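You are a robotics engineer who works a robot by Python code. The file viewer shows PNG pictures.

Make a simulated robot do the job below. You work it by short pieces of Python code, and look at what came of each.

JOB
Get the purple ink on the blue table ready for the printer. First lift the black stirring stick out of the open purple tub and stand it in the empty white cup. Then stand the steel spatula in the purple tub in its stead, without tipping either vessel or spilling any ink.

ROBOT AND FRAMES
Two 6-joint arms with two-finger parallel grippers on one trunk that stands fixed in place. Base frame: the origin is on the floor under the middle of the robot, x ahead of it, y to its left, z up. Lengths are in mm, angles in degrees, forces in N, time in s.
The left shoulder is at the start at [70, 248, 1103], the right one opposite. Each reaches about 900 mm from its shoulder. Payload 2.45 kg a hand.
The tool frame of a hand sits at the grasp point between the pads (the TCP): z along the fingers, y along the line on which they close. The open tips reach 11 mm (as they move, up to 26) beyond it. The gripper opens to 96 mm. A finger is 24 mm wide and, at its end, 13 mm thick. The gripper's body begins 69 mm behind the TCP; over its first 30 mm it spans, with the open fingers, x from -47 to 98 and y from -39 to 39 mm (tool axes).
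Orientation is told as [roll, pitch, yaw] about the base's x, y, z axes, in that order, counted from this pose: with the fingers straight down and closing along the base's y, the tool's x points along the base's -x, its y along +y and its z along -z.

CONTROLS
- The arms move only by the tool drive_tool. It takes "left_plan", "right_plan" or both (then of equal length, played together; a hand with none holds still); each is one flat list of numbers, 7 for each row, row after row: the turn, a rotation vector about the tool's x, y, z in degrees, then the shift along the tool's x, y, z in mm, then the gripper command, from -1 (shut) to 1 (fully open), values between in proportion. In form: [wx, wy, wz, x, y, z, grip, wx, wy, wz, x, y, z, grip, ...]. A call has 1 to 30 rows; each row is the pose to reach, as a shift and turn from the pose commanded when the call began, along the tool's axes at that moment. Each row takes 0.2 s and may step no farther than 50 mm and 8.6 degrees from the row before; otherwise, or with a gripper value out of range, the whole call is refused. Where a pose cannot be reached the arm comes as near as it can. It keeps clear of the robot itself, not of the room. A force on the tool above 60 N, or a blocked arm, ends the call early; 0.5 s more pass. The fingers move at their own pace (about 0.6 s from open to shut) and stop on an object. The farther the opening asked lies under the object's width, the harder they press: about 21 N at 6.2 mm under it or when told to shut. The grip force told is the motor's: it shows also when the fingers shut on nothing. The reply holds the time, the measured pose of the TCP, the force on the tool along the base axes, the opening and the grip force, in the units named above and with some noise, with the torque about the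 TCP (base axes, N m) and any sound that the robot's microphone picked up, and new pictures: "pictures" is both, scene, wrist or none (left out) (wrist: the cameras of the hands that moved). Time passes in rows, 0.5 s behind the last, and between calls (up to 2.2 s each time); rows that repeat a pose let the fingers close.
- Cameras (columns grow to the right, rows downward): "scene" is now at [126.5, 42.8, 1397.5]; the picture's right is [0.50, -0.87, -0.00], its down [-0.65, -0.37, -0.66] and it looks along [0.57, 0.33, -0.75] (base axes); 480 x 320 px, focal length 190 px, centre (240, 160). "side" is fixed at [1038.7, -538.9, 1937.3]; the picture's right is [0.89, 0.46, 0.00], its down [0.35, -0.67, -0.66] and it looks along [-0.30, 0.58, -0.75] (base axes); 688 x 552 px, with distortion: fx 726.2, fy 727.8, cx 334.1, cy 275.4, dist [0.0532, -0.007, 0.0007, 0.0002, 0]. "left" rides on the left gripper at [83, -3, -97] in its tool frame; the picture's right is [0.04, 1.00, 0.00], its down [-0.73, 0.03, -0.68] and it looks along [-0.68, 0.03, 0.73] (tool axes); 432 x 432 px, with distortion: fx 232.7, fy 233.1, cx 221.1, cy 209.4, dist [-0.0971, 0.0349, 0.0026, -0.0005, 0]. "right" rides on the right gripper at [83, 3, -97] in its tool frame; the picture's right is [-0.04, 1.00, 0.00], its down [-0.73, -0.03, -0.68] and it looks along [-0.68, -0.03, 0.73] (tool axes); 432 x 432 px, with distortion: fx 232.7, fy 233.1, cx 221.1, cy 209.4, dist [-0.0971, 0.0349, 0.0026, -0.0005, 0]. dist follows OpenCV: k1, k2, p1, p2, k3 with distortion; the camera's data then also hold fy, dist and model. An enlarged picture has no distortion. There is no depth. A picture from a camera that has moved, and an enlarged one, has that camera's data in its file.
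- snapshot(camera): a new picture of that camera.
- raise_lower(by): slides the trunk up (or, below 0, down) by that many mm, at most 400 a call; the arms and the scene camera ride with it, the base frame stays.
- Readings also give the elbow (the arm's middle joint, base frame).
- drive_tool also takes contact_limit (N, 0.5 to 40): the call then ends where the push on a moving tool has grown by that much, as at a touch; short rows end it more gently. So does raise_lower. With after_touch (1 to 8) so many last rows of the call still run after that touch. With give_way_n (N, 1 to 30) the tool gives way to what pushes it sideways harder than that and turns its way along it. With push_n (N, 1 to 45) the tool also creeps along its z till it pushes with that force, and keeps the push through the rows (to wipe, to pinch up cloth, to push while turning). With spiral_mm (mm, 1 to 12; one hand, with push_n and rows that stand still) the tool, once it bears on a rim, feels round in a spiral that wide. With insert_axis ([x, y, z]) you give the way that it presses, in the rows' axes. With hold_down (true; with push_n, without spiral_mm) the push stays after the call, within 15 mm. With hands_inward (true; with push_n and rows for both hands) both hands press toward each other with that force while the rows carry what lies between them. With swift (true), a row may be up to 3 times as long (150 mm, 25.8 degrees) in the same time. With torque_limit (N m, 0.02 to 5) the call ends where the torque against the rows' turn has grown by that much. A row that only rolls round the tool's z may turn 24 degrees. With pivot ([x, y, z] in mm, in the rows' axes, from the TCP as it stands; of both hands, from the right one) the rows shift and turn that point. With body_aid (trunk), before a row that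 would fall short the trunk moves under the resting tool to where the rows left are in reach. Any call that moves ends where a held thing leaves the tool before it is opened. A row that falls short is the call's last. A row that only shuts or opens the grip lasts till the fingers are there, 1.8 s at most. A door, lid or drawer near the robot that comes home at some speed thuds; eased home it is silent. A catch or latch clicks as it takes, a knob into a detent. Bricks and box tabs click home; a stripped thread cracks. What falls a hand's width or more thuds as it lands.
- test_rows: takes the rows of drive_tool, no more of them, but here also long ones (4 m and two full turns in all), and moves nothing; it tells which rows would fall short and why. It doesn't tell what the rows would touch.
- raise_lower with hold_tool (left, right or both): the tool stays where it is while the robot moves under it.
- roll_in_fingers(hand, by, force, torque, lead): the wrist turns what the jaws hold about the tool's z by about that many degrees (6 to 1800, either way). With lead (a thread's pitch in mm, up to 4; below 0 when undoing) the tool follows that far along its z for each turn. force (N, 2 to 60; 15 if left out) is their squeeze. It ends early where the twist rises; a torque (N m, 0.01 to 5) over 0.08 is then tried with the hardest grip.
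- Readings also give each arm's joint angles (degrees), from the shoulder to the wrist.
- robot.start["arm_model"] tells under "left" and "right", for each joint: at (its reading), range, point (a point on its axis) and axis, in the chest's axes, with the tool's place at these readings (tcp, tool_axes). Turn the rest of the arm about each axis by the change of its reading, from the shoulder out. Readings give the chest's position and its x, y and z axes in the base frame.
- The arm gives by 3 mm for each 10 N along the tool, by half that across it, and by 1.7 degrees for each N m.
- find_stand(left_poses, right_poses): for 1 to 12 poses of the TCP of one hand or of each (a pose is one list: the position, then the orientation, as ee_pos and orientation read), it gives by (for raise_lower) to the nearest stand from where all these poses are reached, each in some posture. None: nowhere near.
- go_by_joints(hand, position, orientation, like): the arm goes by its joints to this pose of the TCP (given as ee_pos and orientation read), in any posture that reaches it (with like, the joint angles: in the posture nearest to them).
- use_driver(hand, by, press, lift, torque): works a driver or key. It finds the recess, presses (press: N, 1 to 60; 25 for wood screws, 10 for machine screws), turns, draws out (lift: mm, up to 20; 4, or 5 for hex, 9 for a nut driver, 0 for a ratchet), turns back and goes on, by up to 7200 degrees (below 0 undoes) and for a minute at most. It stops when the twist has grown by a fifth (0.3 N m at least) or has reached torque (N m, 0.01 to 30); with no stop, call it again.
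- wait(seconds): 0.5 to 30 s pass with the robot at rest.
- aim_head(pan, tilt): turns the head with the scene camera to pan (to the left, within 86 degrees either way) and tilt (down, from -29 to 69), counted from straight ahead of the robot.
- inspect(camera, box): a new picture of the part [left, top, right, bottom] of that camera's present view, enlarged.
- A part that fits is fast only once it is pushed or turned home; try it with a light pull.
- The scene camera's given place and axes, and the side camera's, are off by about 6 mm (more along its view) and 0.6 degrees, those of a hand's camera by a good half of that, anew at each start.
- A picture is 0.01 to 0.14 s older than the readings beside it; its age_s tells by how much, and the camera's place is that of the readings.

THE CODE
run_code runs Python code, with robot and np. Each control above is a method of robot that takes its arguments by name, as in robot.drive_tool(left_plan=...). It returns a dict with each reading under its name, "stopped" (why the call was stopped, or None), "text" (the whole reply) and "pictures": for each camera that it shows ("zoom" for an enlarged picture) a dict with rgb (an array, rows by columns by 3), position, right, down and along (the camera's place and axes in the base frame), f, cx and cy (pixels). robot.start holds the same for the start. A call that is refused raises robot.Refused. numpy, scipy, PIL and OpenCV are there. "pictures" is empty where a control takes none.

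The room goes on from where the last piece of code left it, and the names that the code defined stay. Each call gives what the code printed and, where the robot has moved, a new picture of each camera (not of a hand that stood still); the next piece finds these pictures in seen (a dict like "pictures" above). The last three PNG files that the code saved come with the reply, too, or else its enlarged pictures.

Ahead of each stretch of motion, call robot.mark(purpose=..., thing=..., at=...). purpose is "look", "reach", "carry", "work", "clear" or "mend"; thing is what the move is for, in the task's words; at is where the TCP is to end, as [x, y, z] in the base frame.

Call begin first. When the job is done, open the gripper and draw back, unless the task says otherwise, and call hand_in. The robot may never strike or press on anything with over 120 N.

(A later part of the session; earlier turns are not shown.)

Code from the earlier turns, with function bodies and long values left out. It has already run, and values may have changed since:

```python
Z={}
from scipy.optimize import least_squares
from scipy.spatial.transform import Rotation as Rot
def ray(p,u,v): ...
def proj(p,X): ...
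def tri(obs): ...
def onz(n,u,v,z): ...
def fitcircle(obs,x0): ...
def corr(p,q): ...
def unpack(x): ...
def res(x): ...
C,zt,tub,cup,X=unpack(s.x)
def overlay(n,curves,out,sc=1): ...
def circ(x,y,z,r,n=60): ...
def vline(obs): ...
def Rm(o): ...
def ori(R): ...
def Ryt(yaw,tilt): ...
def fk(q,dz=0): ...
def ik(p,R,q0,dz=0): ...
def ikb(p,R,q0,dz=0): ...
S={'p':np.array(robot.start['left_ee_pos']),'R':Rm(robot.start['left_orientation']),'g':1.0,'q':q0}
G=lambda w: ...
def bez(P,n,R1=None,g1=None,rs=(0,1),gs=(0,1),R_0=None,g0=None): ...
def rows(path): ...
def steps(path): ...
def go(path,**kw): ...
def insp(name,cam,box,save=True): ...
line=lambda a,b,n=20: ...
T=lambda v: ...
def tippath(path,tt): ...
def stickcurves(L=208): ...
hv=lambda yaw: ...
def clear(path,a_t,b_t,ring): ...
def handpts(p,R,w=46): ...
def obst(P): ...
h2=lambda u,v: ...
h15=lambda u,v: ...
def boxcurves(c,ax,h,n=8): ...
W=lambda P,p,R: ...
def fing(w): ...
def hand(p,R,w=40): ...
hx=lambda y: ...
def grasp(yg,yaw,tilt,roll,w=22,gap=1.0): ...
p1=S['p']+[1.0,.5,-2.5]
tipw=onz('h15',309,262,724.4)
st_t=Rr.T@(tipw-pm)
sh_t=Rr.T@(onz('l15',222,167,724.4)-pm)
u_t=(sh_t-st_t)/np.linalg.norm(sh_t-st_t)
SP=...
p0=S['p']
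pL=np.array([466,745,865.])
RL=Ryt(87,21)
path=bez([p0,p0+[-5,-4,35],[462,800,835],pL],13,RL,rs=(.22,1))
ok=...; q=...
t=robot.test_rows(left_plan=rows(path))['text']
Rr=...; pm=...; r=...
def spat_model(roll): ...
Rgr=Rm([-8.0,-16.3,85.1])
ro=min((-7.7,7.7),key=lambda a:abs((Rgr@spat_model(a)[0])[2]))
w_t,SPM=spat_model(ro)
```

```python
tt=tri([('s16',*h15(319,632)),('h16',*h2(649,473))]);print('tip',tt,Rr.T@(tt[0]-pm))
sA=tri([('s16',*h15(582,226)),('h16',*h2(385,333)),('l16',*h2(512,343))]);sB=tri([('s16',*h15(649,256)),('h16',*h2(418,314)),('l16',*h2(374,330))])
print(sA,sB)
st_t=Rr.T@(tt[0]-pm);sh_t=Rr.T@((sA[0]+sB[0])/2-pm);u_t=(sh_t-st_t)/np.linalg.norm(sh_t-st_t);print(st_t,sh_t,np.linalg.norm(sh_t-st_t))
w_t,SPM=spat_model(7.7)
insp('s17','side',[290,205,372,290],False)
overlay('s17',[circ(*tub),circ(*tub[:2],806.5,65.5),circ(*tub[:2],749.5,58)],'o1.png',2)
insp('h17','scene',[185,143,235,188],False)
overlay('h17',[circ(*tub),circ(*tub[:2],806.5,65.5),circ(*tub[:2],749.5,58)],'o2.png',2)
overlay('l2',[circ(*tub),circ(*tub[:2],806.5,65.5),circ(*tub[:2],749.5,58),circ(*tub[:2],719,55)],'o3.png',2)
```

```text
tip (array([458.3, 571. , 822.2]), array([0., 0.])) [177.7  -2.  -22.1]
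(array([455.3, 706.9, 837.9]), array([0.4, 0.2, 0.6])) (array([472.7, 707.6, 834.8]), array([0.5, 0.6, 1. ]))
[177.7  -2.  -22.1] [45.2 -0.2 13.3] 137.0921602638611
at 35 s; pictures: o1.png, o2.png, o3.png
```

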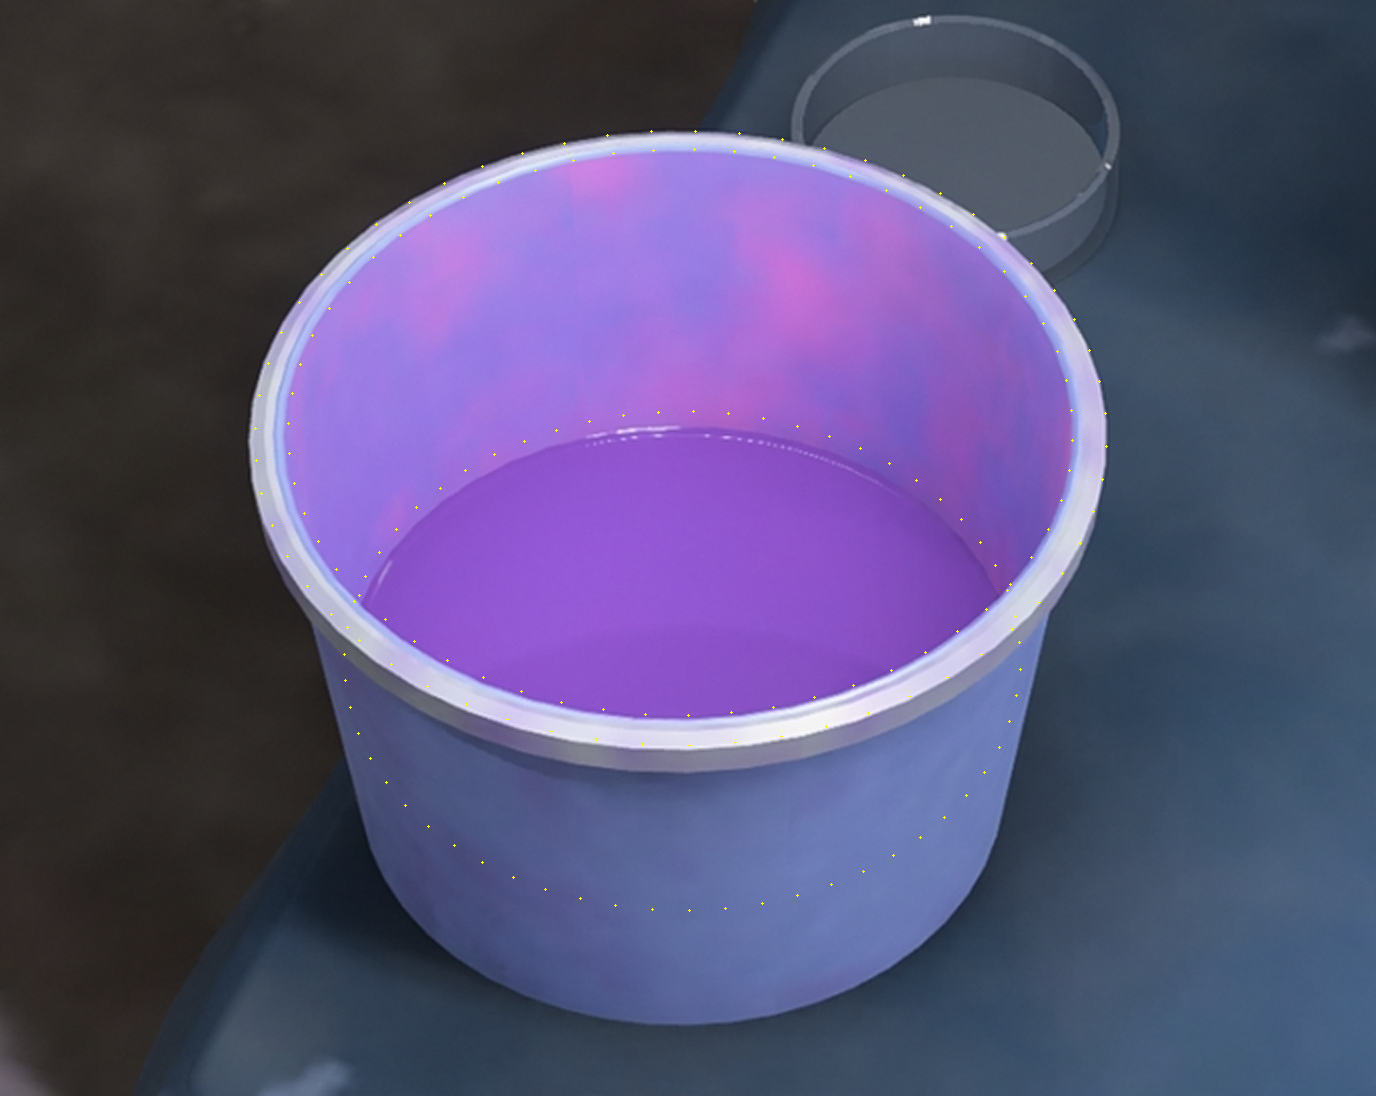

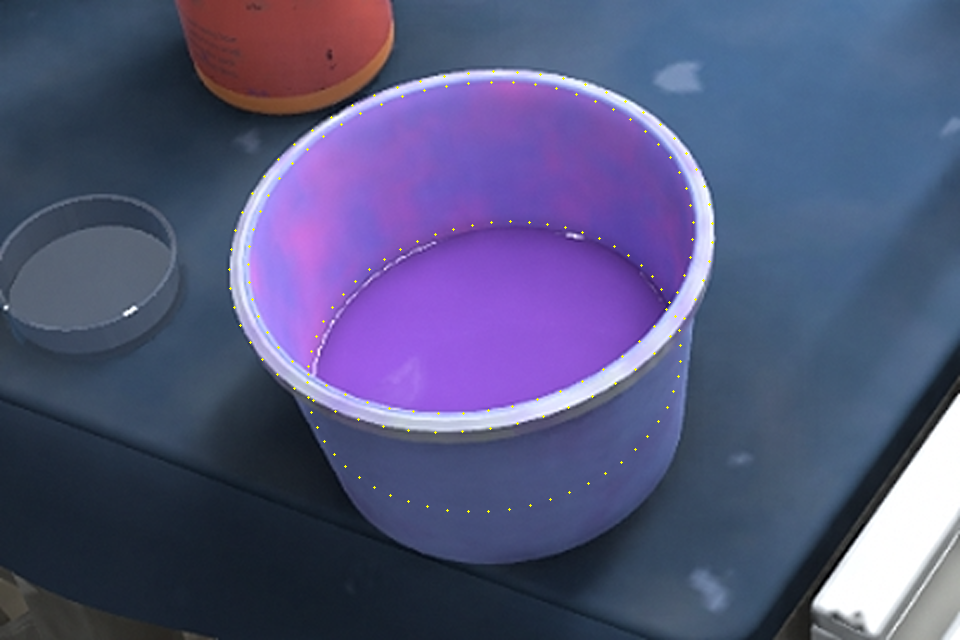

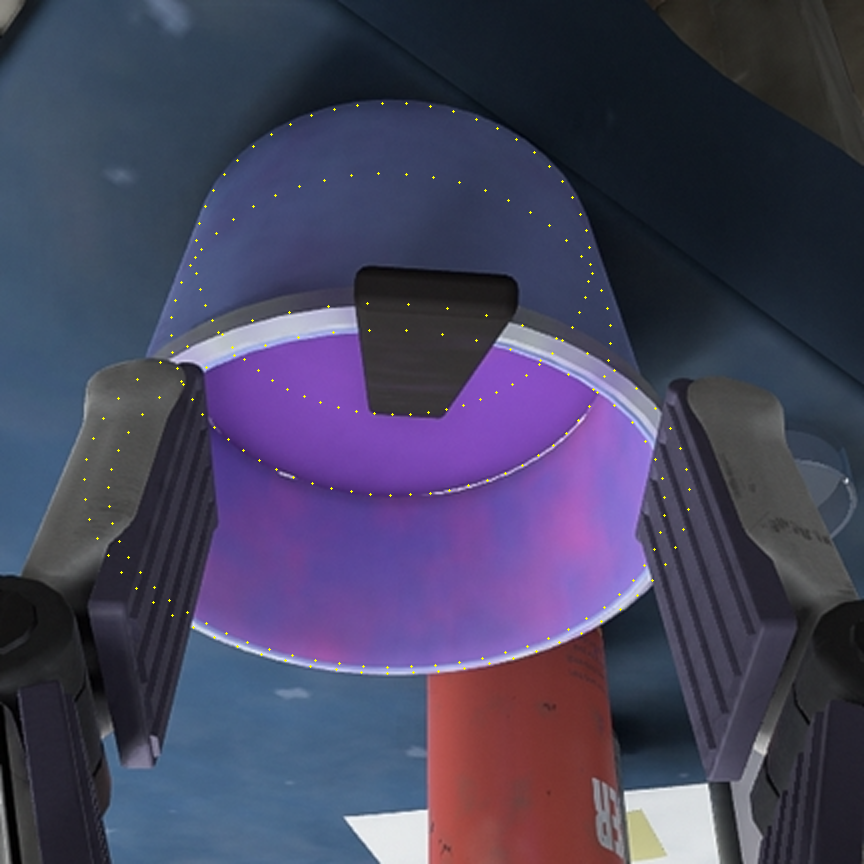

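```python
st_t=sh_t-138*u_t
Ft=np.c_[u_t,w_t,np.cross(u_t,w_t)]
def Rsp(yaw,el):
    u=np.cos(np.radians(el))*hv(yaw)+[0,0,np.sin(np.radians(el))];w=hv(yaw+90)
    return np.c_[u,w,np.cross(u,w)]@Ft.T
for yaw in(70,80,90,100,110):
    R=Rsp(yaw,39);tp_=np.array([tub[0],tub[1],724.5])-48.5*hv(yaw);p=tp_-R@st_t
    q,e_=ikb(p,R,np.array([120,15,0,102,-90,-60,155.]));print(yaw,p,ori(R),q.round(),round(e_,1),obst(hand(p,R,45)))
YW=90;RF=Rsp(YW,39);tipE=np.array([tub[0],tub[1],724.5])-48.5*hv(YW)
tip0=S['p']+S['R']@st_t;tipP=tipE+[0,9,15]
tp=bez([tip0,[470,490,880],[523,425,880],tipP+[0,25,70],tipP],20,RF,rs=(.03,.7))
path=tippath(tp,st_t)
n_s=np.cross(u_t,w_t)
SP=np.vstack([line(st_t+y*w_t,st_t+120*u_t+y*w_t,40) for y in(-16,0,16)]+[line(sh_t+y*w_t+k*n_s,sh_t+107*u_t+y*w_t+k*n_s,30) for y in(-10.5,10.5) for k in(-6,6)])
RIM=np.r_[circ(*tub,150),circ(*tub[:2],806.5,65.5,150)]
dmin=lambda A,B:np.linalg.norm(A[:,None]-B[None],axis=2).min().round()
q=S['q'];print(steps(path))
for p,R,g in path+[(tipE-RF@st_t,RF,-1)]:
    q,e_=ikb(p,R,q);o=obst(np.vstack([hand(p,R,23),W(SP,p,R)]));print(p,q.round(),o['jar'],o['bottle'],o['post'],'rim',dmin(W(SP,p,R),RIM),dmin(hand(p,R,23),RIM),W(st_t,p,R))
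print(robot.test_rows(left_plan=rows(path+[(tipE-RF@st_t,RF,-1)]))['text'])
```

```text
70 [546.2 492.2 855.6] [ -9.4 -53.9  72.2] [ 124.   21.    0.  115. -129.  -58.  171.] 0.0 {'bottle': 52, 'jar': 176, 'post': 342, 'tub': 22, 'cup': 220, 'dish': 96, 'shelf': 312}
80 [533.5 495.1 855.6] [ -9.4 -53.9  82.2] [ 123.   18.    0.  113. -117.  -58.  171.] 0.0 {'bottle': 49, 'jar': 182, 'post': 337, 'tub': 22, 'cup': 229, 'dish': 95, 'shelf': 313}
90 [520.5 495.7 855.6] [ -9.4 -53.9  92.2] [ 122.   16.    0.  110. -104.  -59.  170.] 0.0 {'bottle': 54, 'jar': 183, 'post': 336, 'tub': 22, 'cup': 239, 'dish': 96, 'shelf': 318}
100 [507.5 494.1 855.6] [ -9.4 -53.9 102.2] [122.  14.   0. 107. -93. -60. 169.] 0.0 {'bottle': 64, 'jar': 181, 'post': 340, 'tub': 22, 'cup': 230, 'dish': 100, 'shelf': 320}
110 [495.1 490.2 855.6] [ -9.4 -53.9 112.2] [121.  13.   0. 103. -81. -62. 167.] 0.0 {'bottle': 78, 'jar': 183, 'post': 346, 'tub': 22, 'cup': 217, 'dish': 103, 'shelf': 318}
(np.float64(28.20143148107823), np.float64(3.935274753747147))
[466.2 743.6 866. ] [140.  62.   0.  77. -80. -53.  88.] 25 109 61 rim 86.0 170.0 [459.  569.1 822.9]
[466.8 739.5 868.9] [141.  62.   0.  78. -80. -54.  89.] 25 108 64 rim 82.0 169.0 [459.7 564.9 825.8]
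[468.  731.7 877.2] [143.  63.   0.  81. -84. -55.  92.] 25 105 71 rim 77.0 167.0 [460.9 558.1 830.4]
[469.8 720.5 889.2] [145.  62.   0.  84. -88. -57.  97.] 30 98 80 rim 70.0 165.0 [463.  548.6 836.3]
[472.6 706.  903.4] [148.  62.   0.  89. -92. -59. 102.] 31 91 93 rim 63.0 164.0 [466.2 536.6 843.1]
[476.6 688.3 918.9] [150.  60.   0.  93. -96. -61. 108.] 35 82 110 rim 56.0 163.0 [470.8 522.2 849.8]
[482.  667.5 934.2] [150.  57.   0.  97. -99. -63. 114.] 39 73 130 rim 52.0 163.0 [477.  505.7 855.7]
[488.7 644.1 947.7] [ 150.   52.    0.  101. -100.  -63.  121.] 53 68 154 rim 52.0 163.0 [484.7 487.5 859.3]
[496.4 618.9 957.6] [ 148.   47.    0.  105. -101.  -63.  128.] 69 57 180 rim 54.0 159.0 [493.6 468.3 859.1]
[504.1 593.2 961.8] [ 146.   40.    0.  108. -102.  -63.  136.] 86 51 207 rim 51.0 154.0 [502.7 449.5 853.5]
[510.5 569.  959.9] [ 143.   34.    0.  110. -103.  -63.  144.] 101 47 232 rim 50.0 146.0 [510.7 432.8 842.2]
[514.5 547.7 953.1] [ 139.   28.    0.  112. -104.  -63.  151.] 114 44 254 rim 47.0 129.0 [516.4 419.5 826.8]
[517.  532.4 941. ] [ 136.   24.    0.  112. -104.  -63.  157.] 121 45 269 rim 43.0 110.0 [520.  409.2 809.9]
[519.  524.6 924.3] [ 133.   22.    0.  112. -104.  -62.  160.] 121 46 277 rim 41.0 92.0 [521.9 401.4 793.1]
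[519.9 518.4 908.9] [ 131.   21.    0.  112. -104.  -61.  162.] 122 48 283 rim 33.0 76.0 [522.9 395.2 777.8]
[520.3 513.5 895.7] [ 129.   20.    0.  111. -105.  -61.  164.] 124 50 288 rim 26.0 63.0 [523.3 390.3 764.5]
[520.4 509.7 884.9] [ 127.   19.    0.  111. -105.  -60.  166.] 127 51 292 rim 20.0 52.0 [523.4 386.6 753.8]
[520.5 507.  877.1] [ 126.   18.    0.  111. -105.  -60.  167.] 130 51 294 rim 16.0 44.0 [523.4 383.8 745.9]
[520.5 505.3 872.3] [ 125.   18.    0.  110. -105.  -60.  168.] 131 51 296 rim 13.0 39.0 [523.4 382.1 741.1]
[520.5 504.7 870.6] [ 125.   18.    0.  110. -105.  -60.  168.] 132 51 296 rim 13.0 38.0 [523.4 381.5 739.5]
[520.5 495.7 855.6] [ 122.   16.    0.  110. -104.  -59.  170.] 141 53 305 rim 2.0 24.0 [523.4 372.5 724.5]
every row is in reach
at 35 s; pictures: scene, side
```

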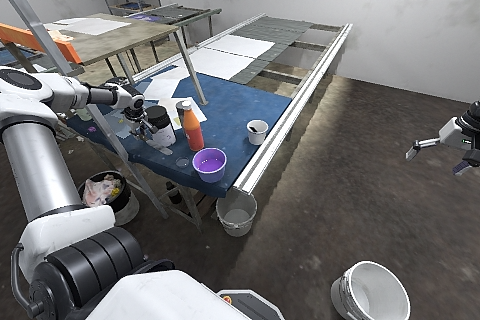

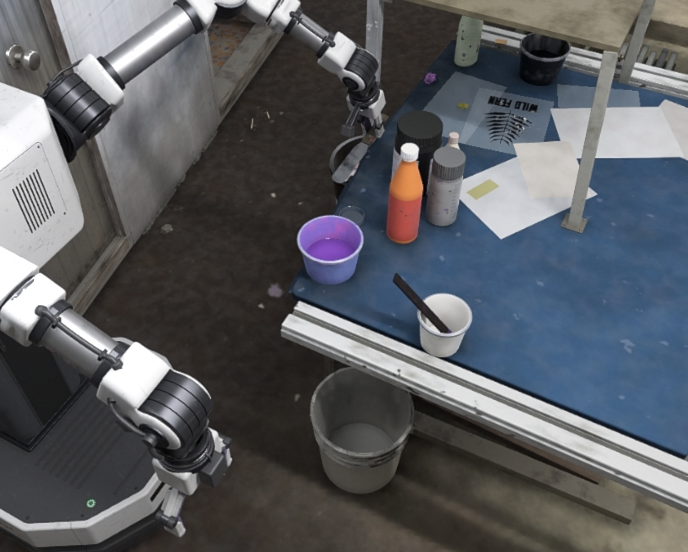

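```python
YW=105;RF=Rsp(YW,39)@Rot.from_rotvec(u_t*np.radians(2.5)).as_matrix()
tipE=np.array([tub[0],tub[1],724.5])-48.5*hv(YW);pE=tipE-RF@st_t
tipP=tipE+14*hv(YW)+[0,0,30]
tp=bez([tip0,[468,490,875],[515,425,875],tipP+22*hv(YW)+[0,0,60],tipP],18,RF,rs=(.03,.75))
path=tippath(tp,st_t)
q=S['q'];print(steps(path));ok=True
for p,R,g in path:
    q,e_=ikb(p,R,q);o=obst(np.vstack([hand(p,R,23),W(SP,p,R)]));m=min(o['jar'],o['bottle'],o['post'],dmin(W(SP,p,R),RIM),dmin(hand(p,R,23),RIM));ok&=m>18
qE=ikb(pE,RF,q)[0];print(qE,ori(RF),ok)
t=robot.test_rows(left_plan=rows(path+[(pE,RF,-1)]))['text'];print(t)
if ok and qE[6]<167 and 'every row is in reach' in t:
    robot.mark(purpose='carry',thing='steel spatula',at=pE.tolist())
    r=go(path)
    pm=np.array(r['left_ee_pos']);Rr=Rm(r['left_orientation']);print('tip',W(st_t,pm,Rr))
    w_t,SPM=spat_model(7.7)
    insp('s18','side',[280,175,390,290],False);overlay('s18',[W(SPM,pm,Rr)],'o1.png',1.5)
    insp('h18','scene',[165,125,240,190],False);overlay('h18',[W(SPM,pm,Rr)],'o2.png',2)
    insp('l18','left',[110,30,340,260],False);overlay('l18',[W(SPM,pm,Rr),RIM[(RIM[:,1]>460)]],'o3.png',2)
```

```text
(np.float64(29.432603216456545), np.float64(4.404940714806545))
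[120.6  13.3   0.  102.6 -83.2 -61.6 164.3] [ -6.1 -54.  106.1] True
every row is in reach
stopped: None | aim [498.7 506.1 885.7] [ -6.1 -54.  106.1]
time_s: 40.2
left_ee_pos: [497.7, 507.1, 884.6]
left_orientation: [-5.9, -54.0, 105.8]
left_ft_force: [0.3, 0.0, -0.8]
left_wrist_torque: [-0.02, 0.01, 0.02]
left_width: 22.9
left_grip_force: 20.4
left_joint angles: [126.0, 16.7, 0.0, 105.8, -85.4, -63.8, 162.3]
left_elbow: [376.3, 354.6, 1291.5]
left joints allow a turn about the tool's z of: [330.0, -10.0]
trunk travel left (down, up): [-587.0, 253.0]
chest position: [5.2, 0.9, 1102.0]
tip [530.9 388.6 753.3]
at 41 s; pictures: scene, left, side, o1.png, o2.png, o3.png
```

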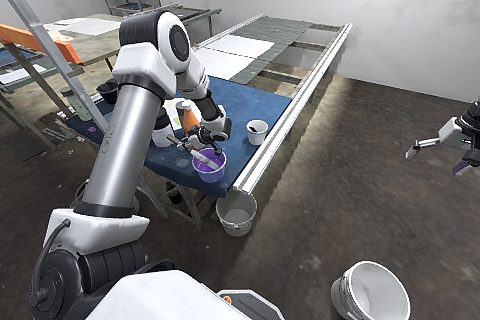

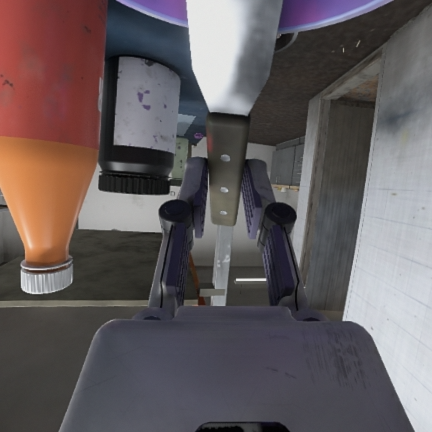

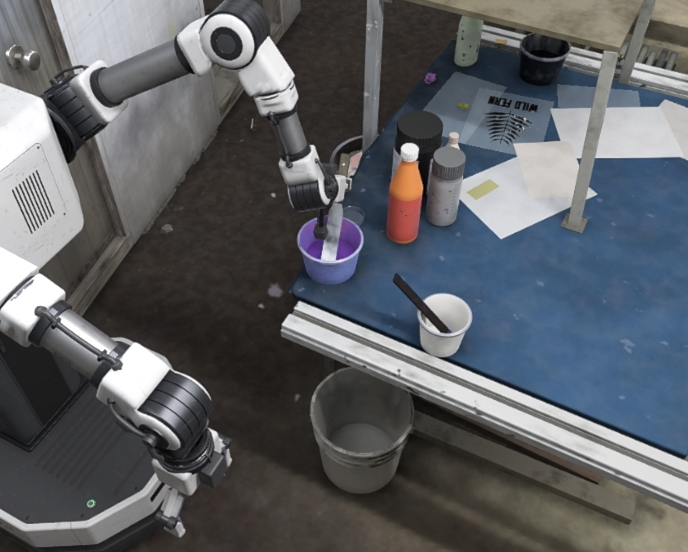

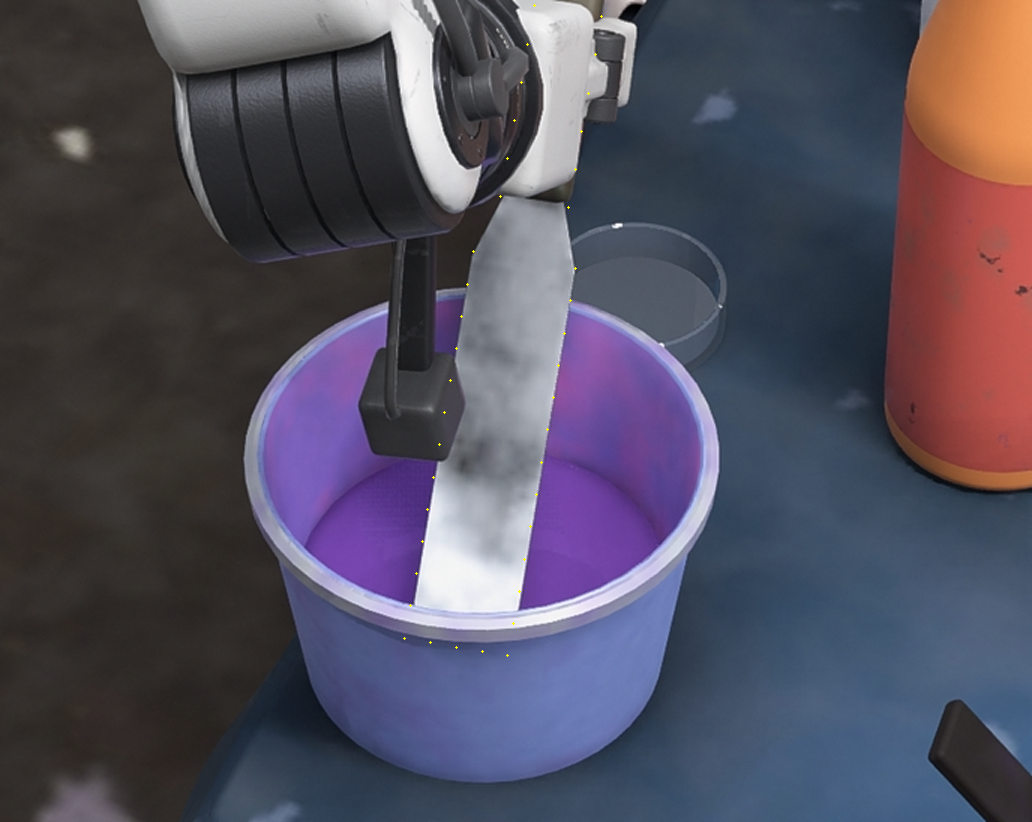

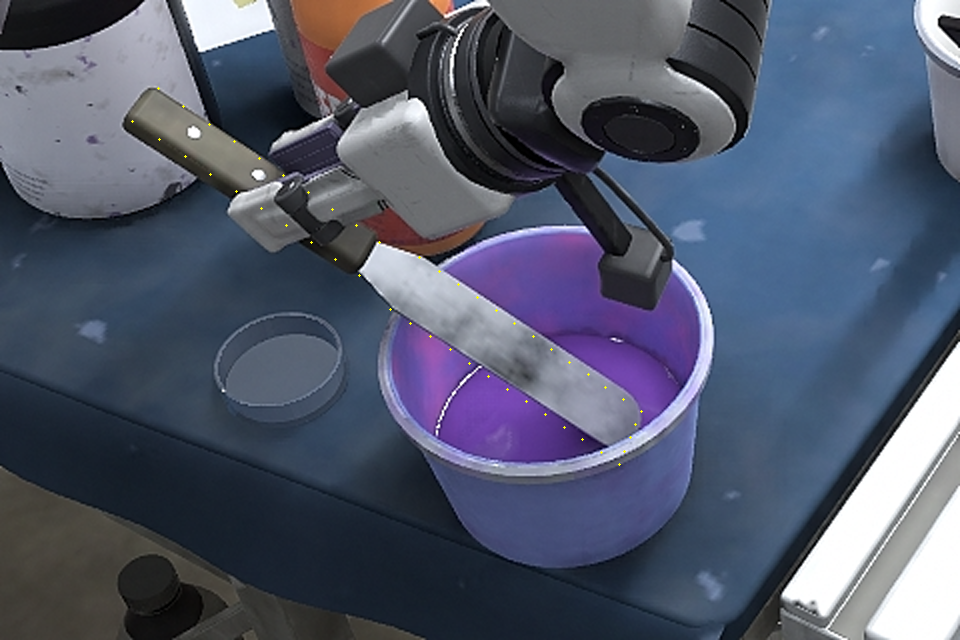

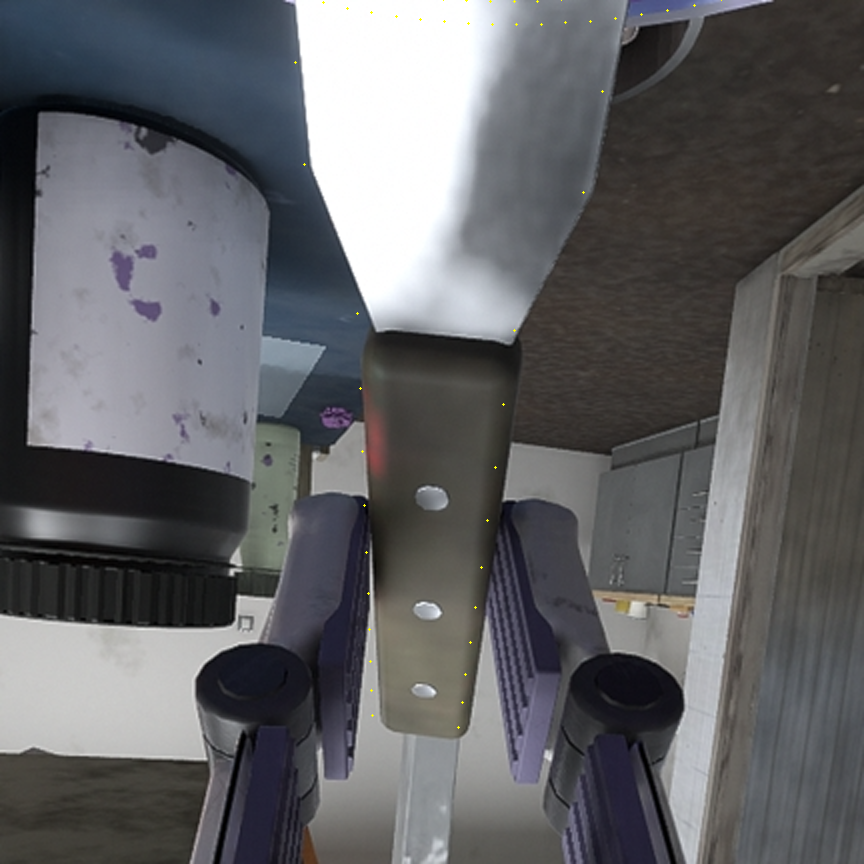

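```python
r=go(bez([S['p'],pE],8),contact_limit=2.5)
pm=np.array(r['left_ee_pos']);Rr=Rm(r['left_orientation']);print('tip',W(st_t,pm,Rr),tipE)
insp('s19','side',[285,190,385,290],False);overlay('s19',[circ(*tub)],'o1.png',1.5)
insp('h19','scene',[175,138,235,188],False);overlay('h19',[circ(*tub)],'o2.png',2)
insp('l19','left',[130,30,330,230],False);overlay('l19',[RIM[(RIM[:,1]>460)]],'o3.png',2)
```

```text
stopped: stopped in row 8 (left hand): the force on the tool changed by as much as was asked; the commanded pose now lies on the row's line, as far along as the tool got | aim [502.3 492.6 855.7] [ -6.1 -54.  106.1]
time_s: 43.4
left_ee_pos: [502.3, 494.2, 856.2]
left_orientation: [-5.9, -54.0, 105.7]
left_ft_force: [0.6, 1.1, 0.3]
left_wrist_torque: [-0.02, 0.0, 0.0]
left_width: 22.9
left_grip_force: 20.1
left_joint angles: [121.5, 13.8, 0.0, 104.0, -84.1, -61.7, 164.9]
left_elbow: [399.1, 337.0, 1266.8]
left joints allow a turn about the tool's z of: [330.0, 0.0]
trunk travel left (down, up): [-587.0, 253.0]
chest position: [5.1, 0.7, 1102.0]
stopped in row 8 (left hand): the force on the tool changed by as much as was asked; the commanded pose now lies on the row's line, as far along as the tool got
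tip [535.3 375.6 724.9] [536.  374.2 724.5]
at 43 s; pictures: scene, left, side, o1.png, o2.png, o3.png
```

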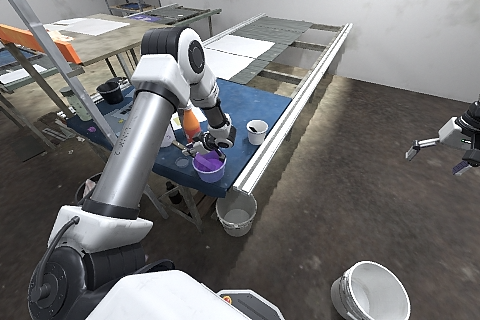

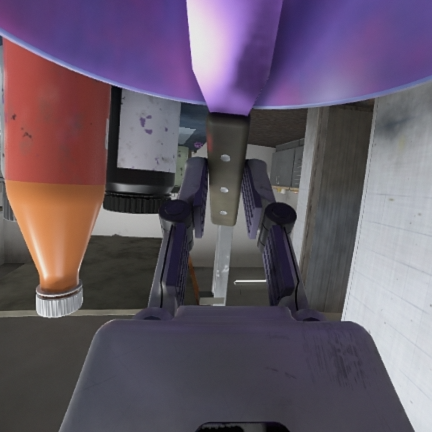

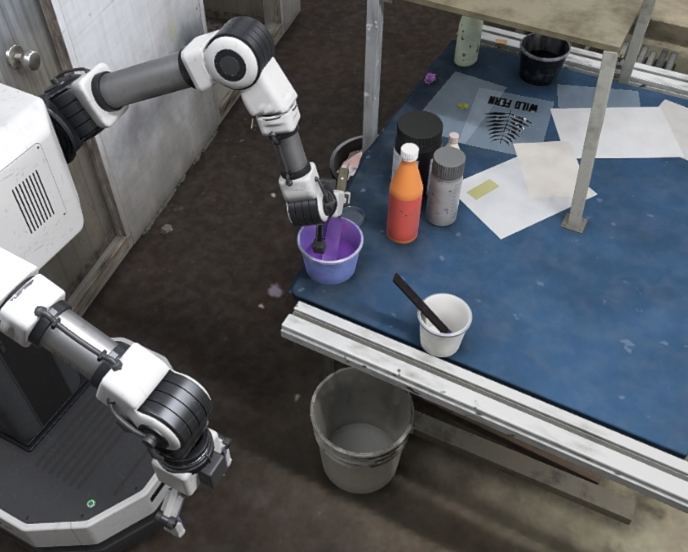

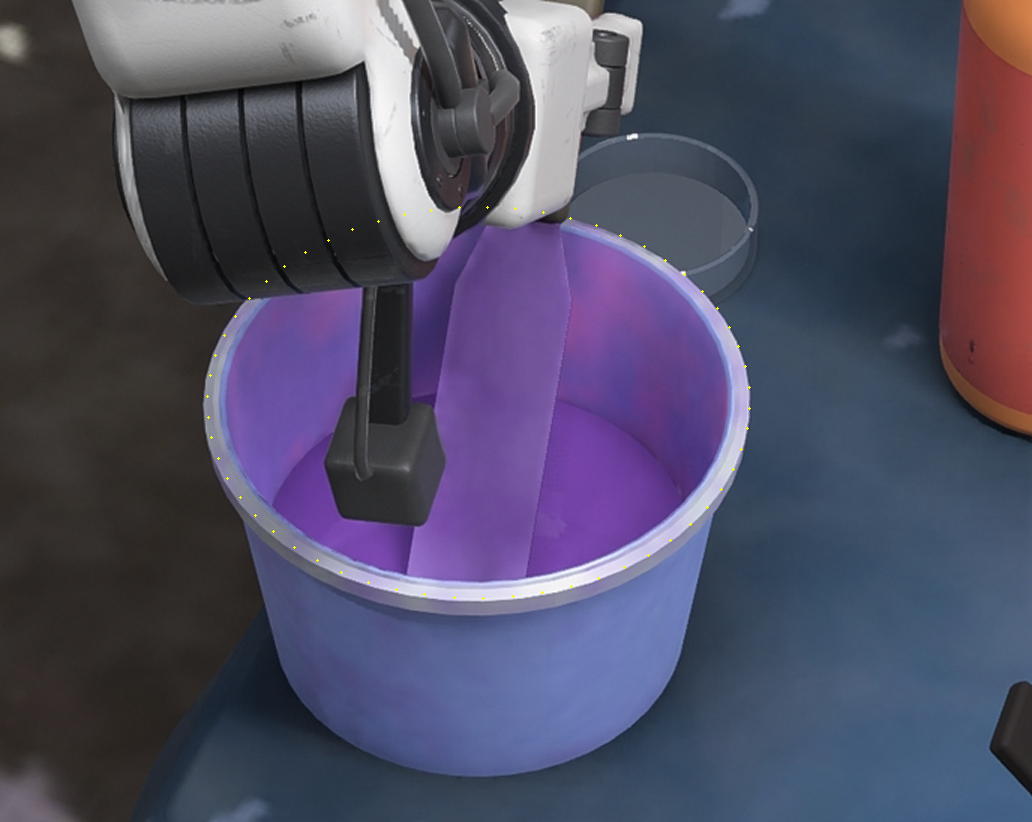

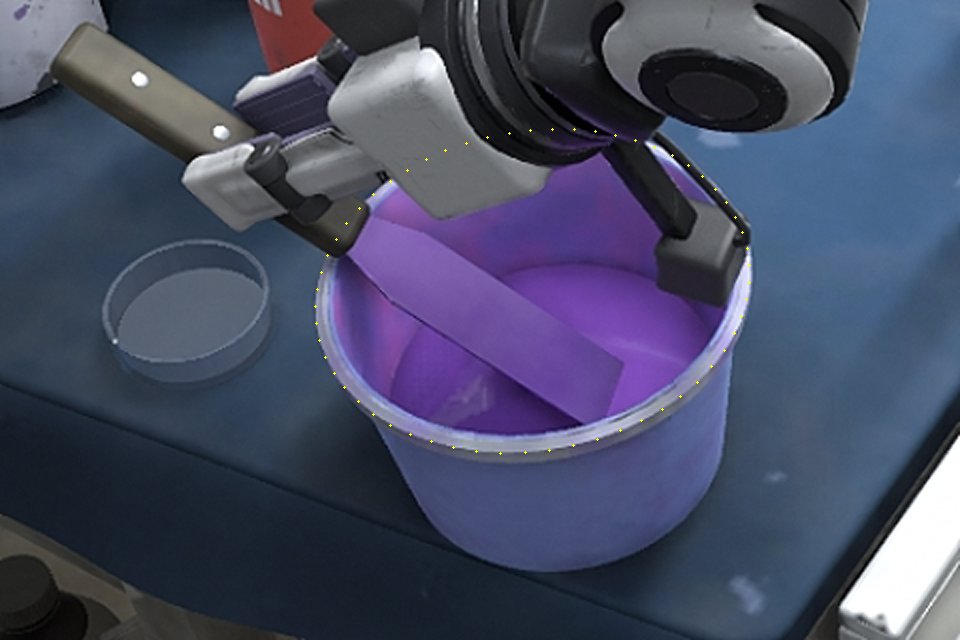

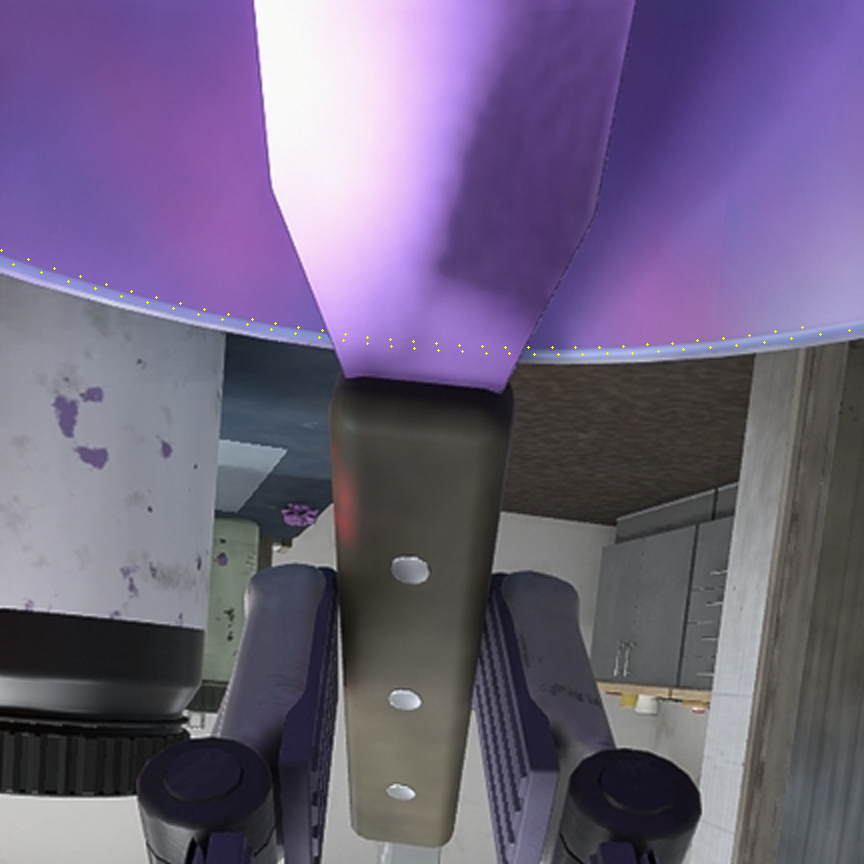

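```python
robot.mark(purpose='clear',thing='steel spatula',at=S['p'].tolist())
r=go([(S['p'],S['R'],G(26)),(S['p'],S['R'],G(42))])
pm=np.array(r['left_ee_pos']);Rr=Rm(r['left_orientation'])
insp('h20','scene',[175,138,235,188],False);overlay('h20',[circ(*tub)],'o2.png',2)
insp('l20','left',[130,30,330,230],False);overlay('l20',[RIM[(RIM[:,1]>460)]],'o3.png',2)
```

```text
stopped: None | aim [502.3 494.2 856.2] [ -5.9 -54.  105.7]
time_s: 44.1
left_ee_pos: [502.6, 494.0, 856.1]
left_orientation: [-5.8, -53.9, 105.6]
left_ft_force: [-0.3, 0.0, -0.4]
left_mean force: [-0.18, 0.02, 0.27]
left_wrist_torque: [0.0, 0.0, 0.01]
left_width: 41.9
left_grip_force: 0.0
left_joint angles: [121.5, 13.8, 0.0, 103.9, -83.9, -61.6, 164.7]
left_elbow: [399.1, 337.0, 1266.8]
left joints allow a turn about the tool's z of: [330.0, 0.0]
trunk travel left (down, up): [-587.0, 253.0]
chest position: [5.2, 0.7, 1102.0]
at 44 s; pictures: scene, left, side, o2.png, o3.png
```

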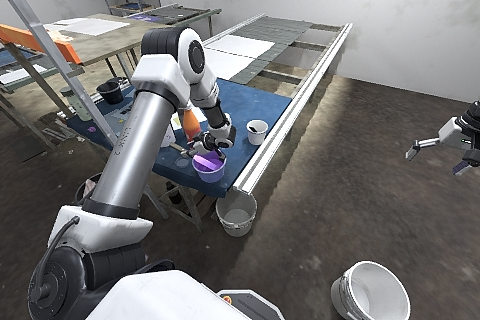

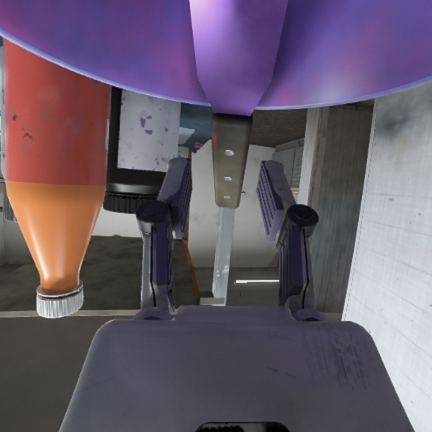

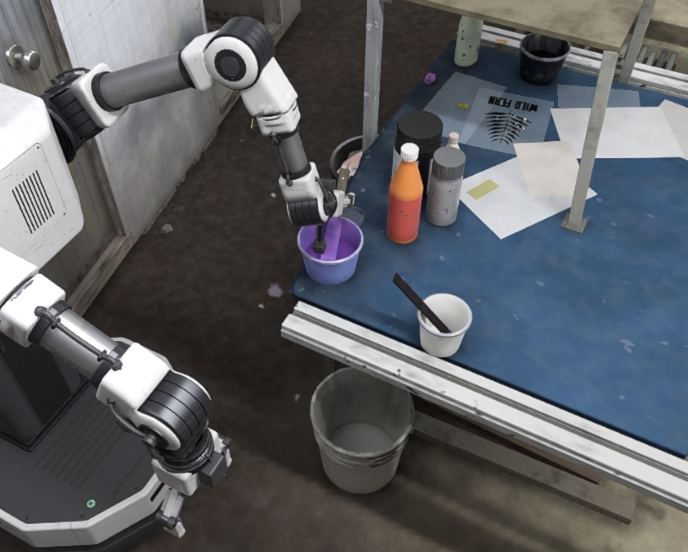

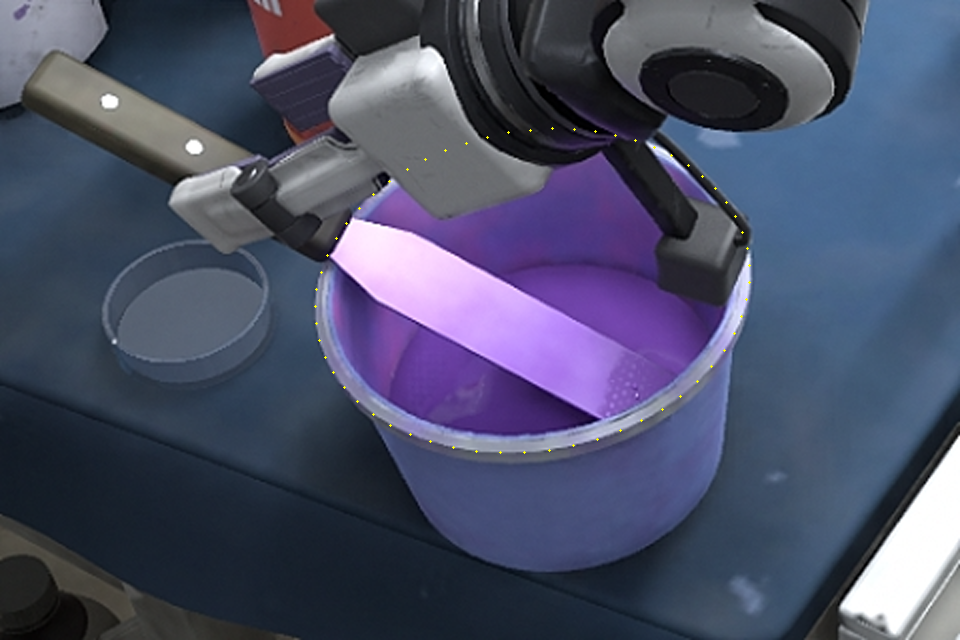

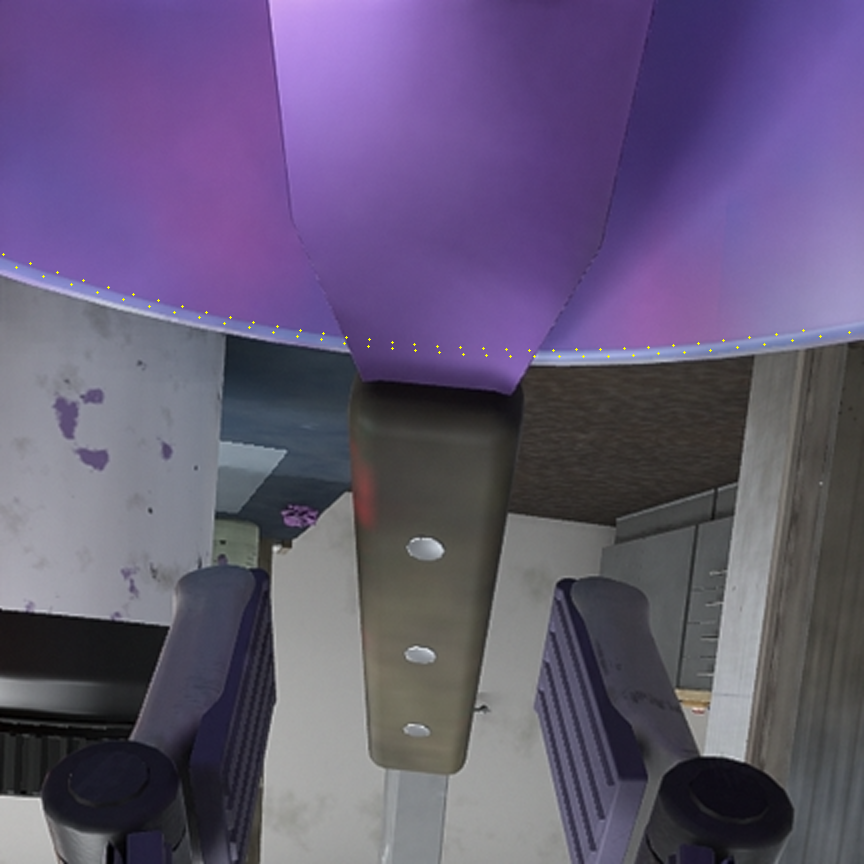

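```python
insp('h21','scene',[175,138,235,188],False);overlay('h21',[circ(*tub)],'o1.png',2)
insp('l21','left',[130,30,330,230],False);overlay('l21',[RIM[(RIM[:,1]>460)]],'o2.png',2)
insp('s21','side',[290,160,390,280],False);overlay('s21',[circ(*tub)],'o3.png',2)
```

```text
at 44 s; pictures: o1.png, o2.png, o3.png
```

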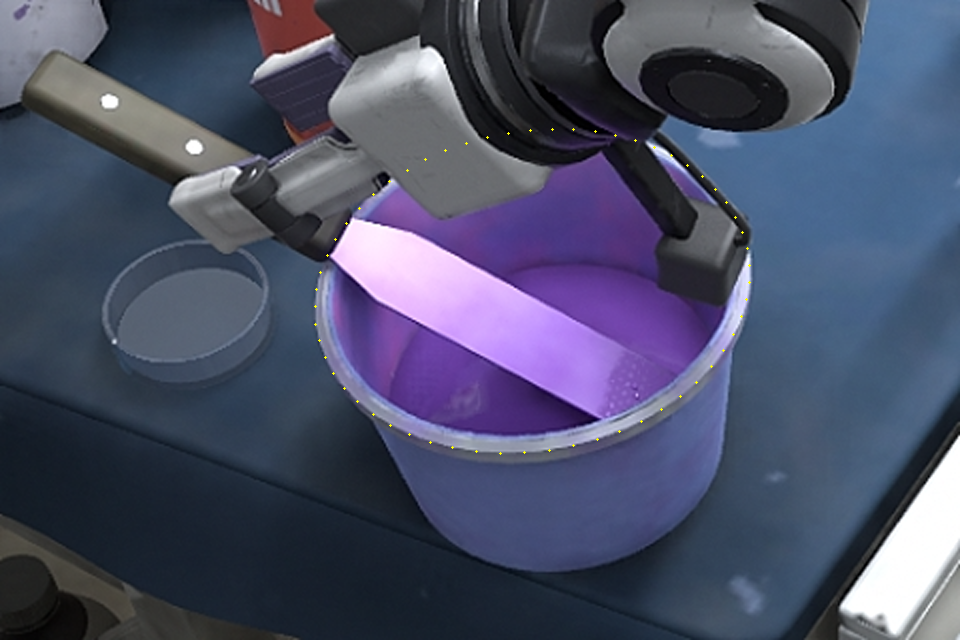

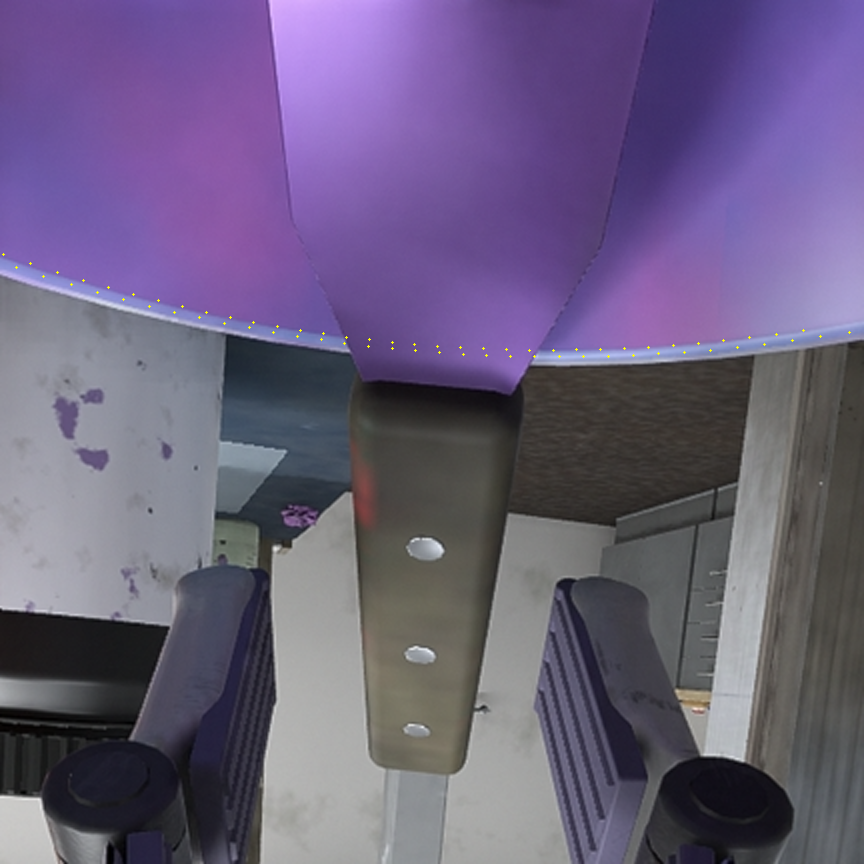

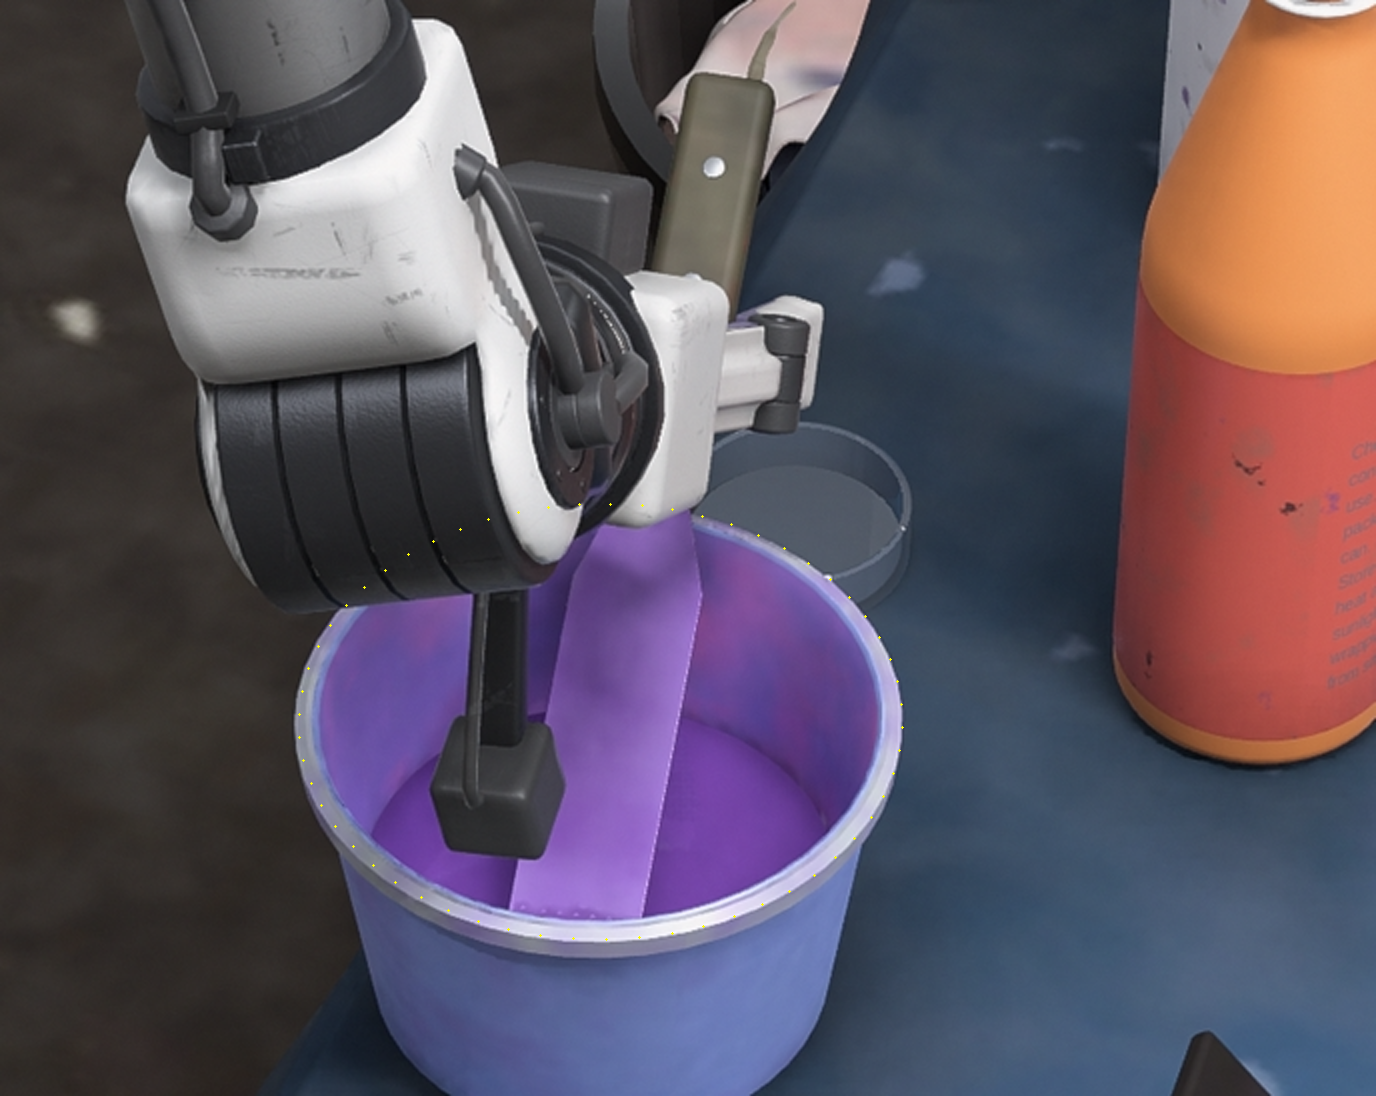

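```python
# model frame: s from the shoulder toward the handle, w to the left, n up
MP={'r1':[24,0,6.4],'r2':[54,0,6.4],'r3':[84,0,6.4],'sL':[0,9.3,0],'sR':[0,-9.3,0],'nL':[-19.6,16,0],'nR':[-19.6,-16,0]}
def fitsp(obs):
    def pose(x):return x[:3],Rot.from_euler('xyz',[x[5],-x[4],x[3]],degrees=True).as_matrix()
    def f(x):
        p,R=pose(x);o=[]
        for k,n,uv in obs:
            X=p+R@MP[k];sc=Z[n]['f']/np.linalg.norm(X-Z[n]['position']);o+=list((proj(Z[n],X)[0]-uv)/sc)
        return o
    s=least_squares(f,[507,480,810,105,35,0]);p,R=pose(s.x);tip=p-138*R[:,0]
    print('shoulder',p,'radial',np.hypot(*(p[:2]-tub[:2])).round(1),'yaw,el,roll',s.x[3:],'tip',tip,'radial',np.hypot(*(tip[:2]-tub[:2])).round(1),'rms',np.std(s.fun).round(2));return p,R
a19=fitsp([('r1','l19',h2(410,570)),('r2','l19',h2(404,700)),('r3','l19',h2(401,792)),('sR','l19',h2(345,376)),('sL','l19',h2(504,392)),('nR','l19',h2(272,187)),('nL','l19',h2(598,207)),('r2','h19',h2(220,132)),('r3','h19',h2(139,79)),('sL','h19',h2(349,254)),('sR','h19',h2(371,217)),('nL','h19',h2(393,303)),('nR','h19',h2(427,235)),('nR','s19',h15(571,295)),('nL','s19',h15(455,285))])
a21=fitsp([('r1','l21',h2(426,548)),('r2','l21',h2(420,655)),('r3','l21',h2(417,730)),('sR','l21',h2(362,380)),('sL','l21',h2(512,393)),('nR','l21',h2(291,218)),('nL','l21',h2(602,245)),('r2','h21',h2(194,147)),('r3','h21',h2(109,102)),('sL','h21',h2(331,256)),('sR','h21',h2(354,218)),('nL','h21',h2(378,302)),('nR','h21',h2(413,233)),('r3','s21',h2(714,167)),('nR','s21',h2(701,593))])
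```

```text
shoulder [507.1 479.2 812.4] radial 60.4 yaw,el,roll [105.5  37.1   1.2] tip [536.5 373.2 729.1] radial 49.6 rms 0.64
shoulder [504.4 484.6 810.7] radial 66.3 yaw,el,roll [105.6  29.    1.2] tip [536.9 368.3 743.8] radial 54.4 rms 0.42
at 44 s; pictures: none, as the robot has not moved
```

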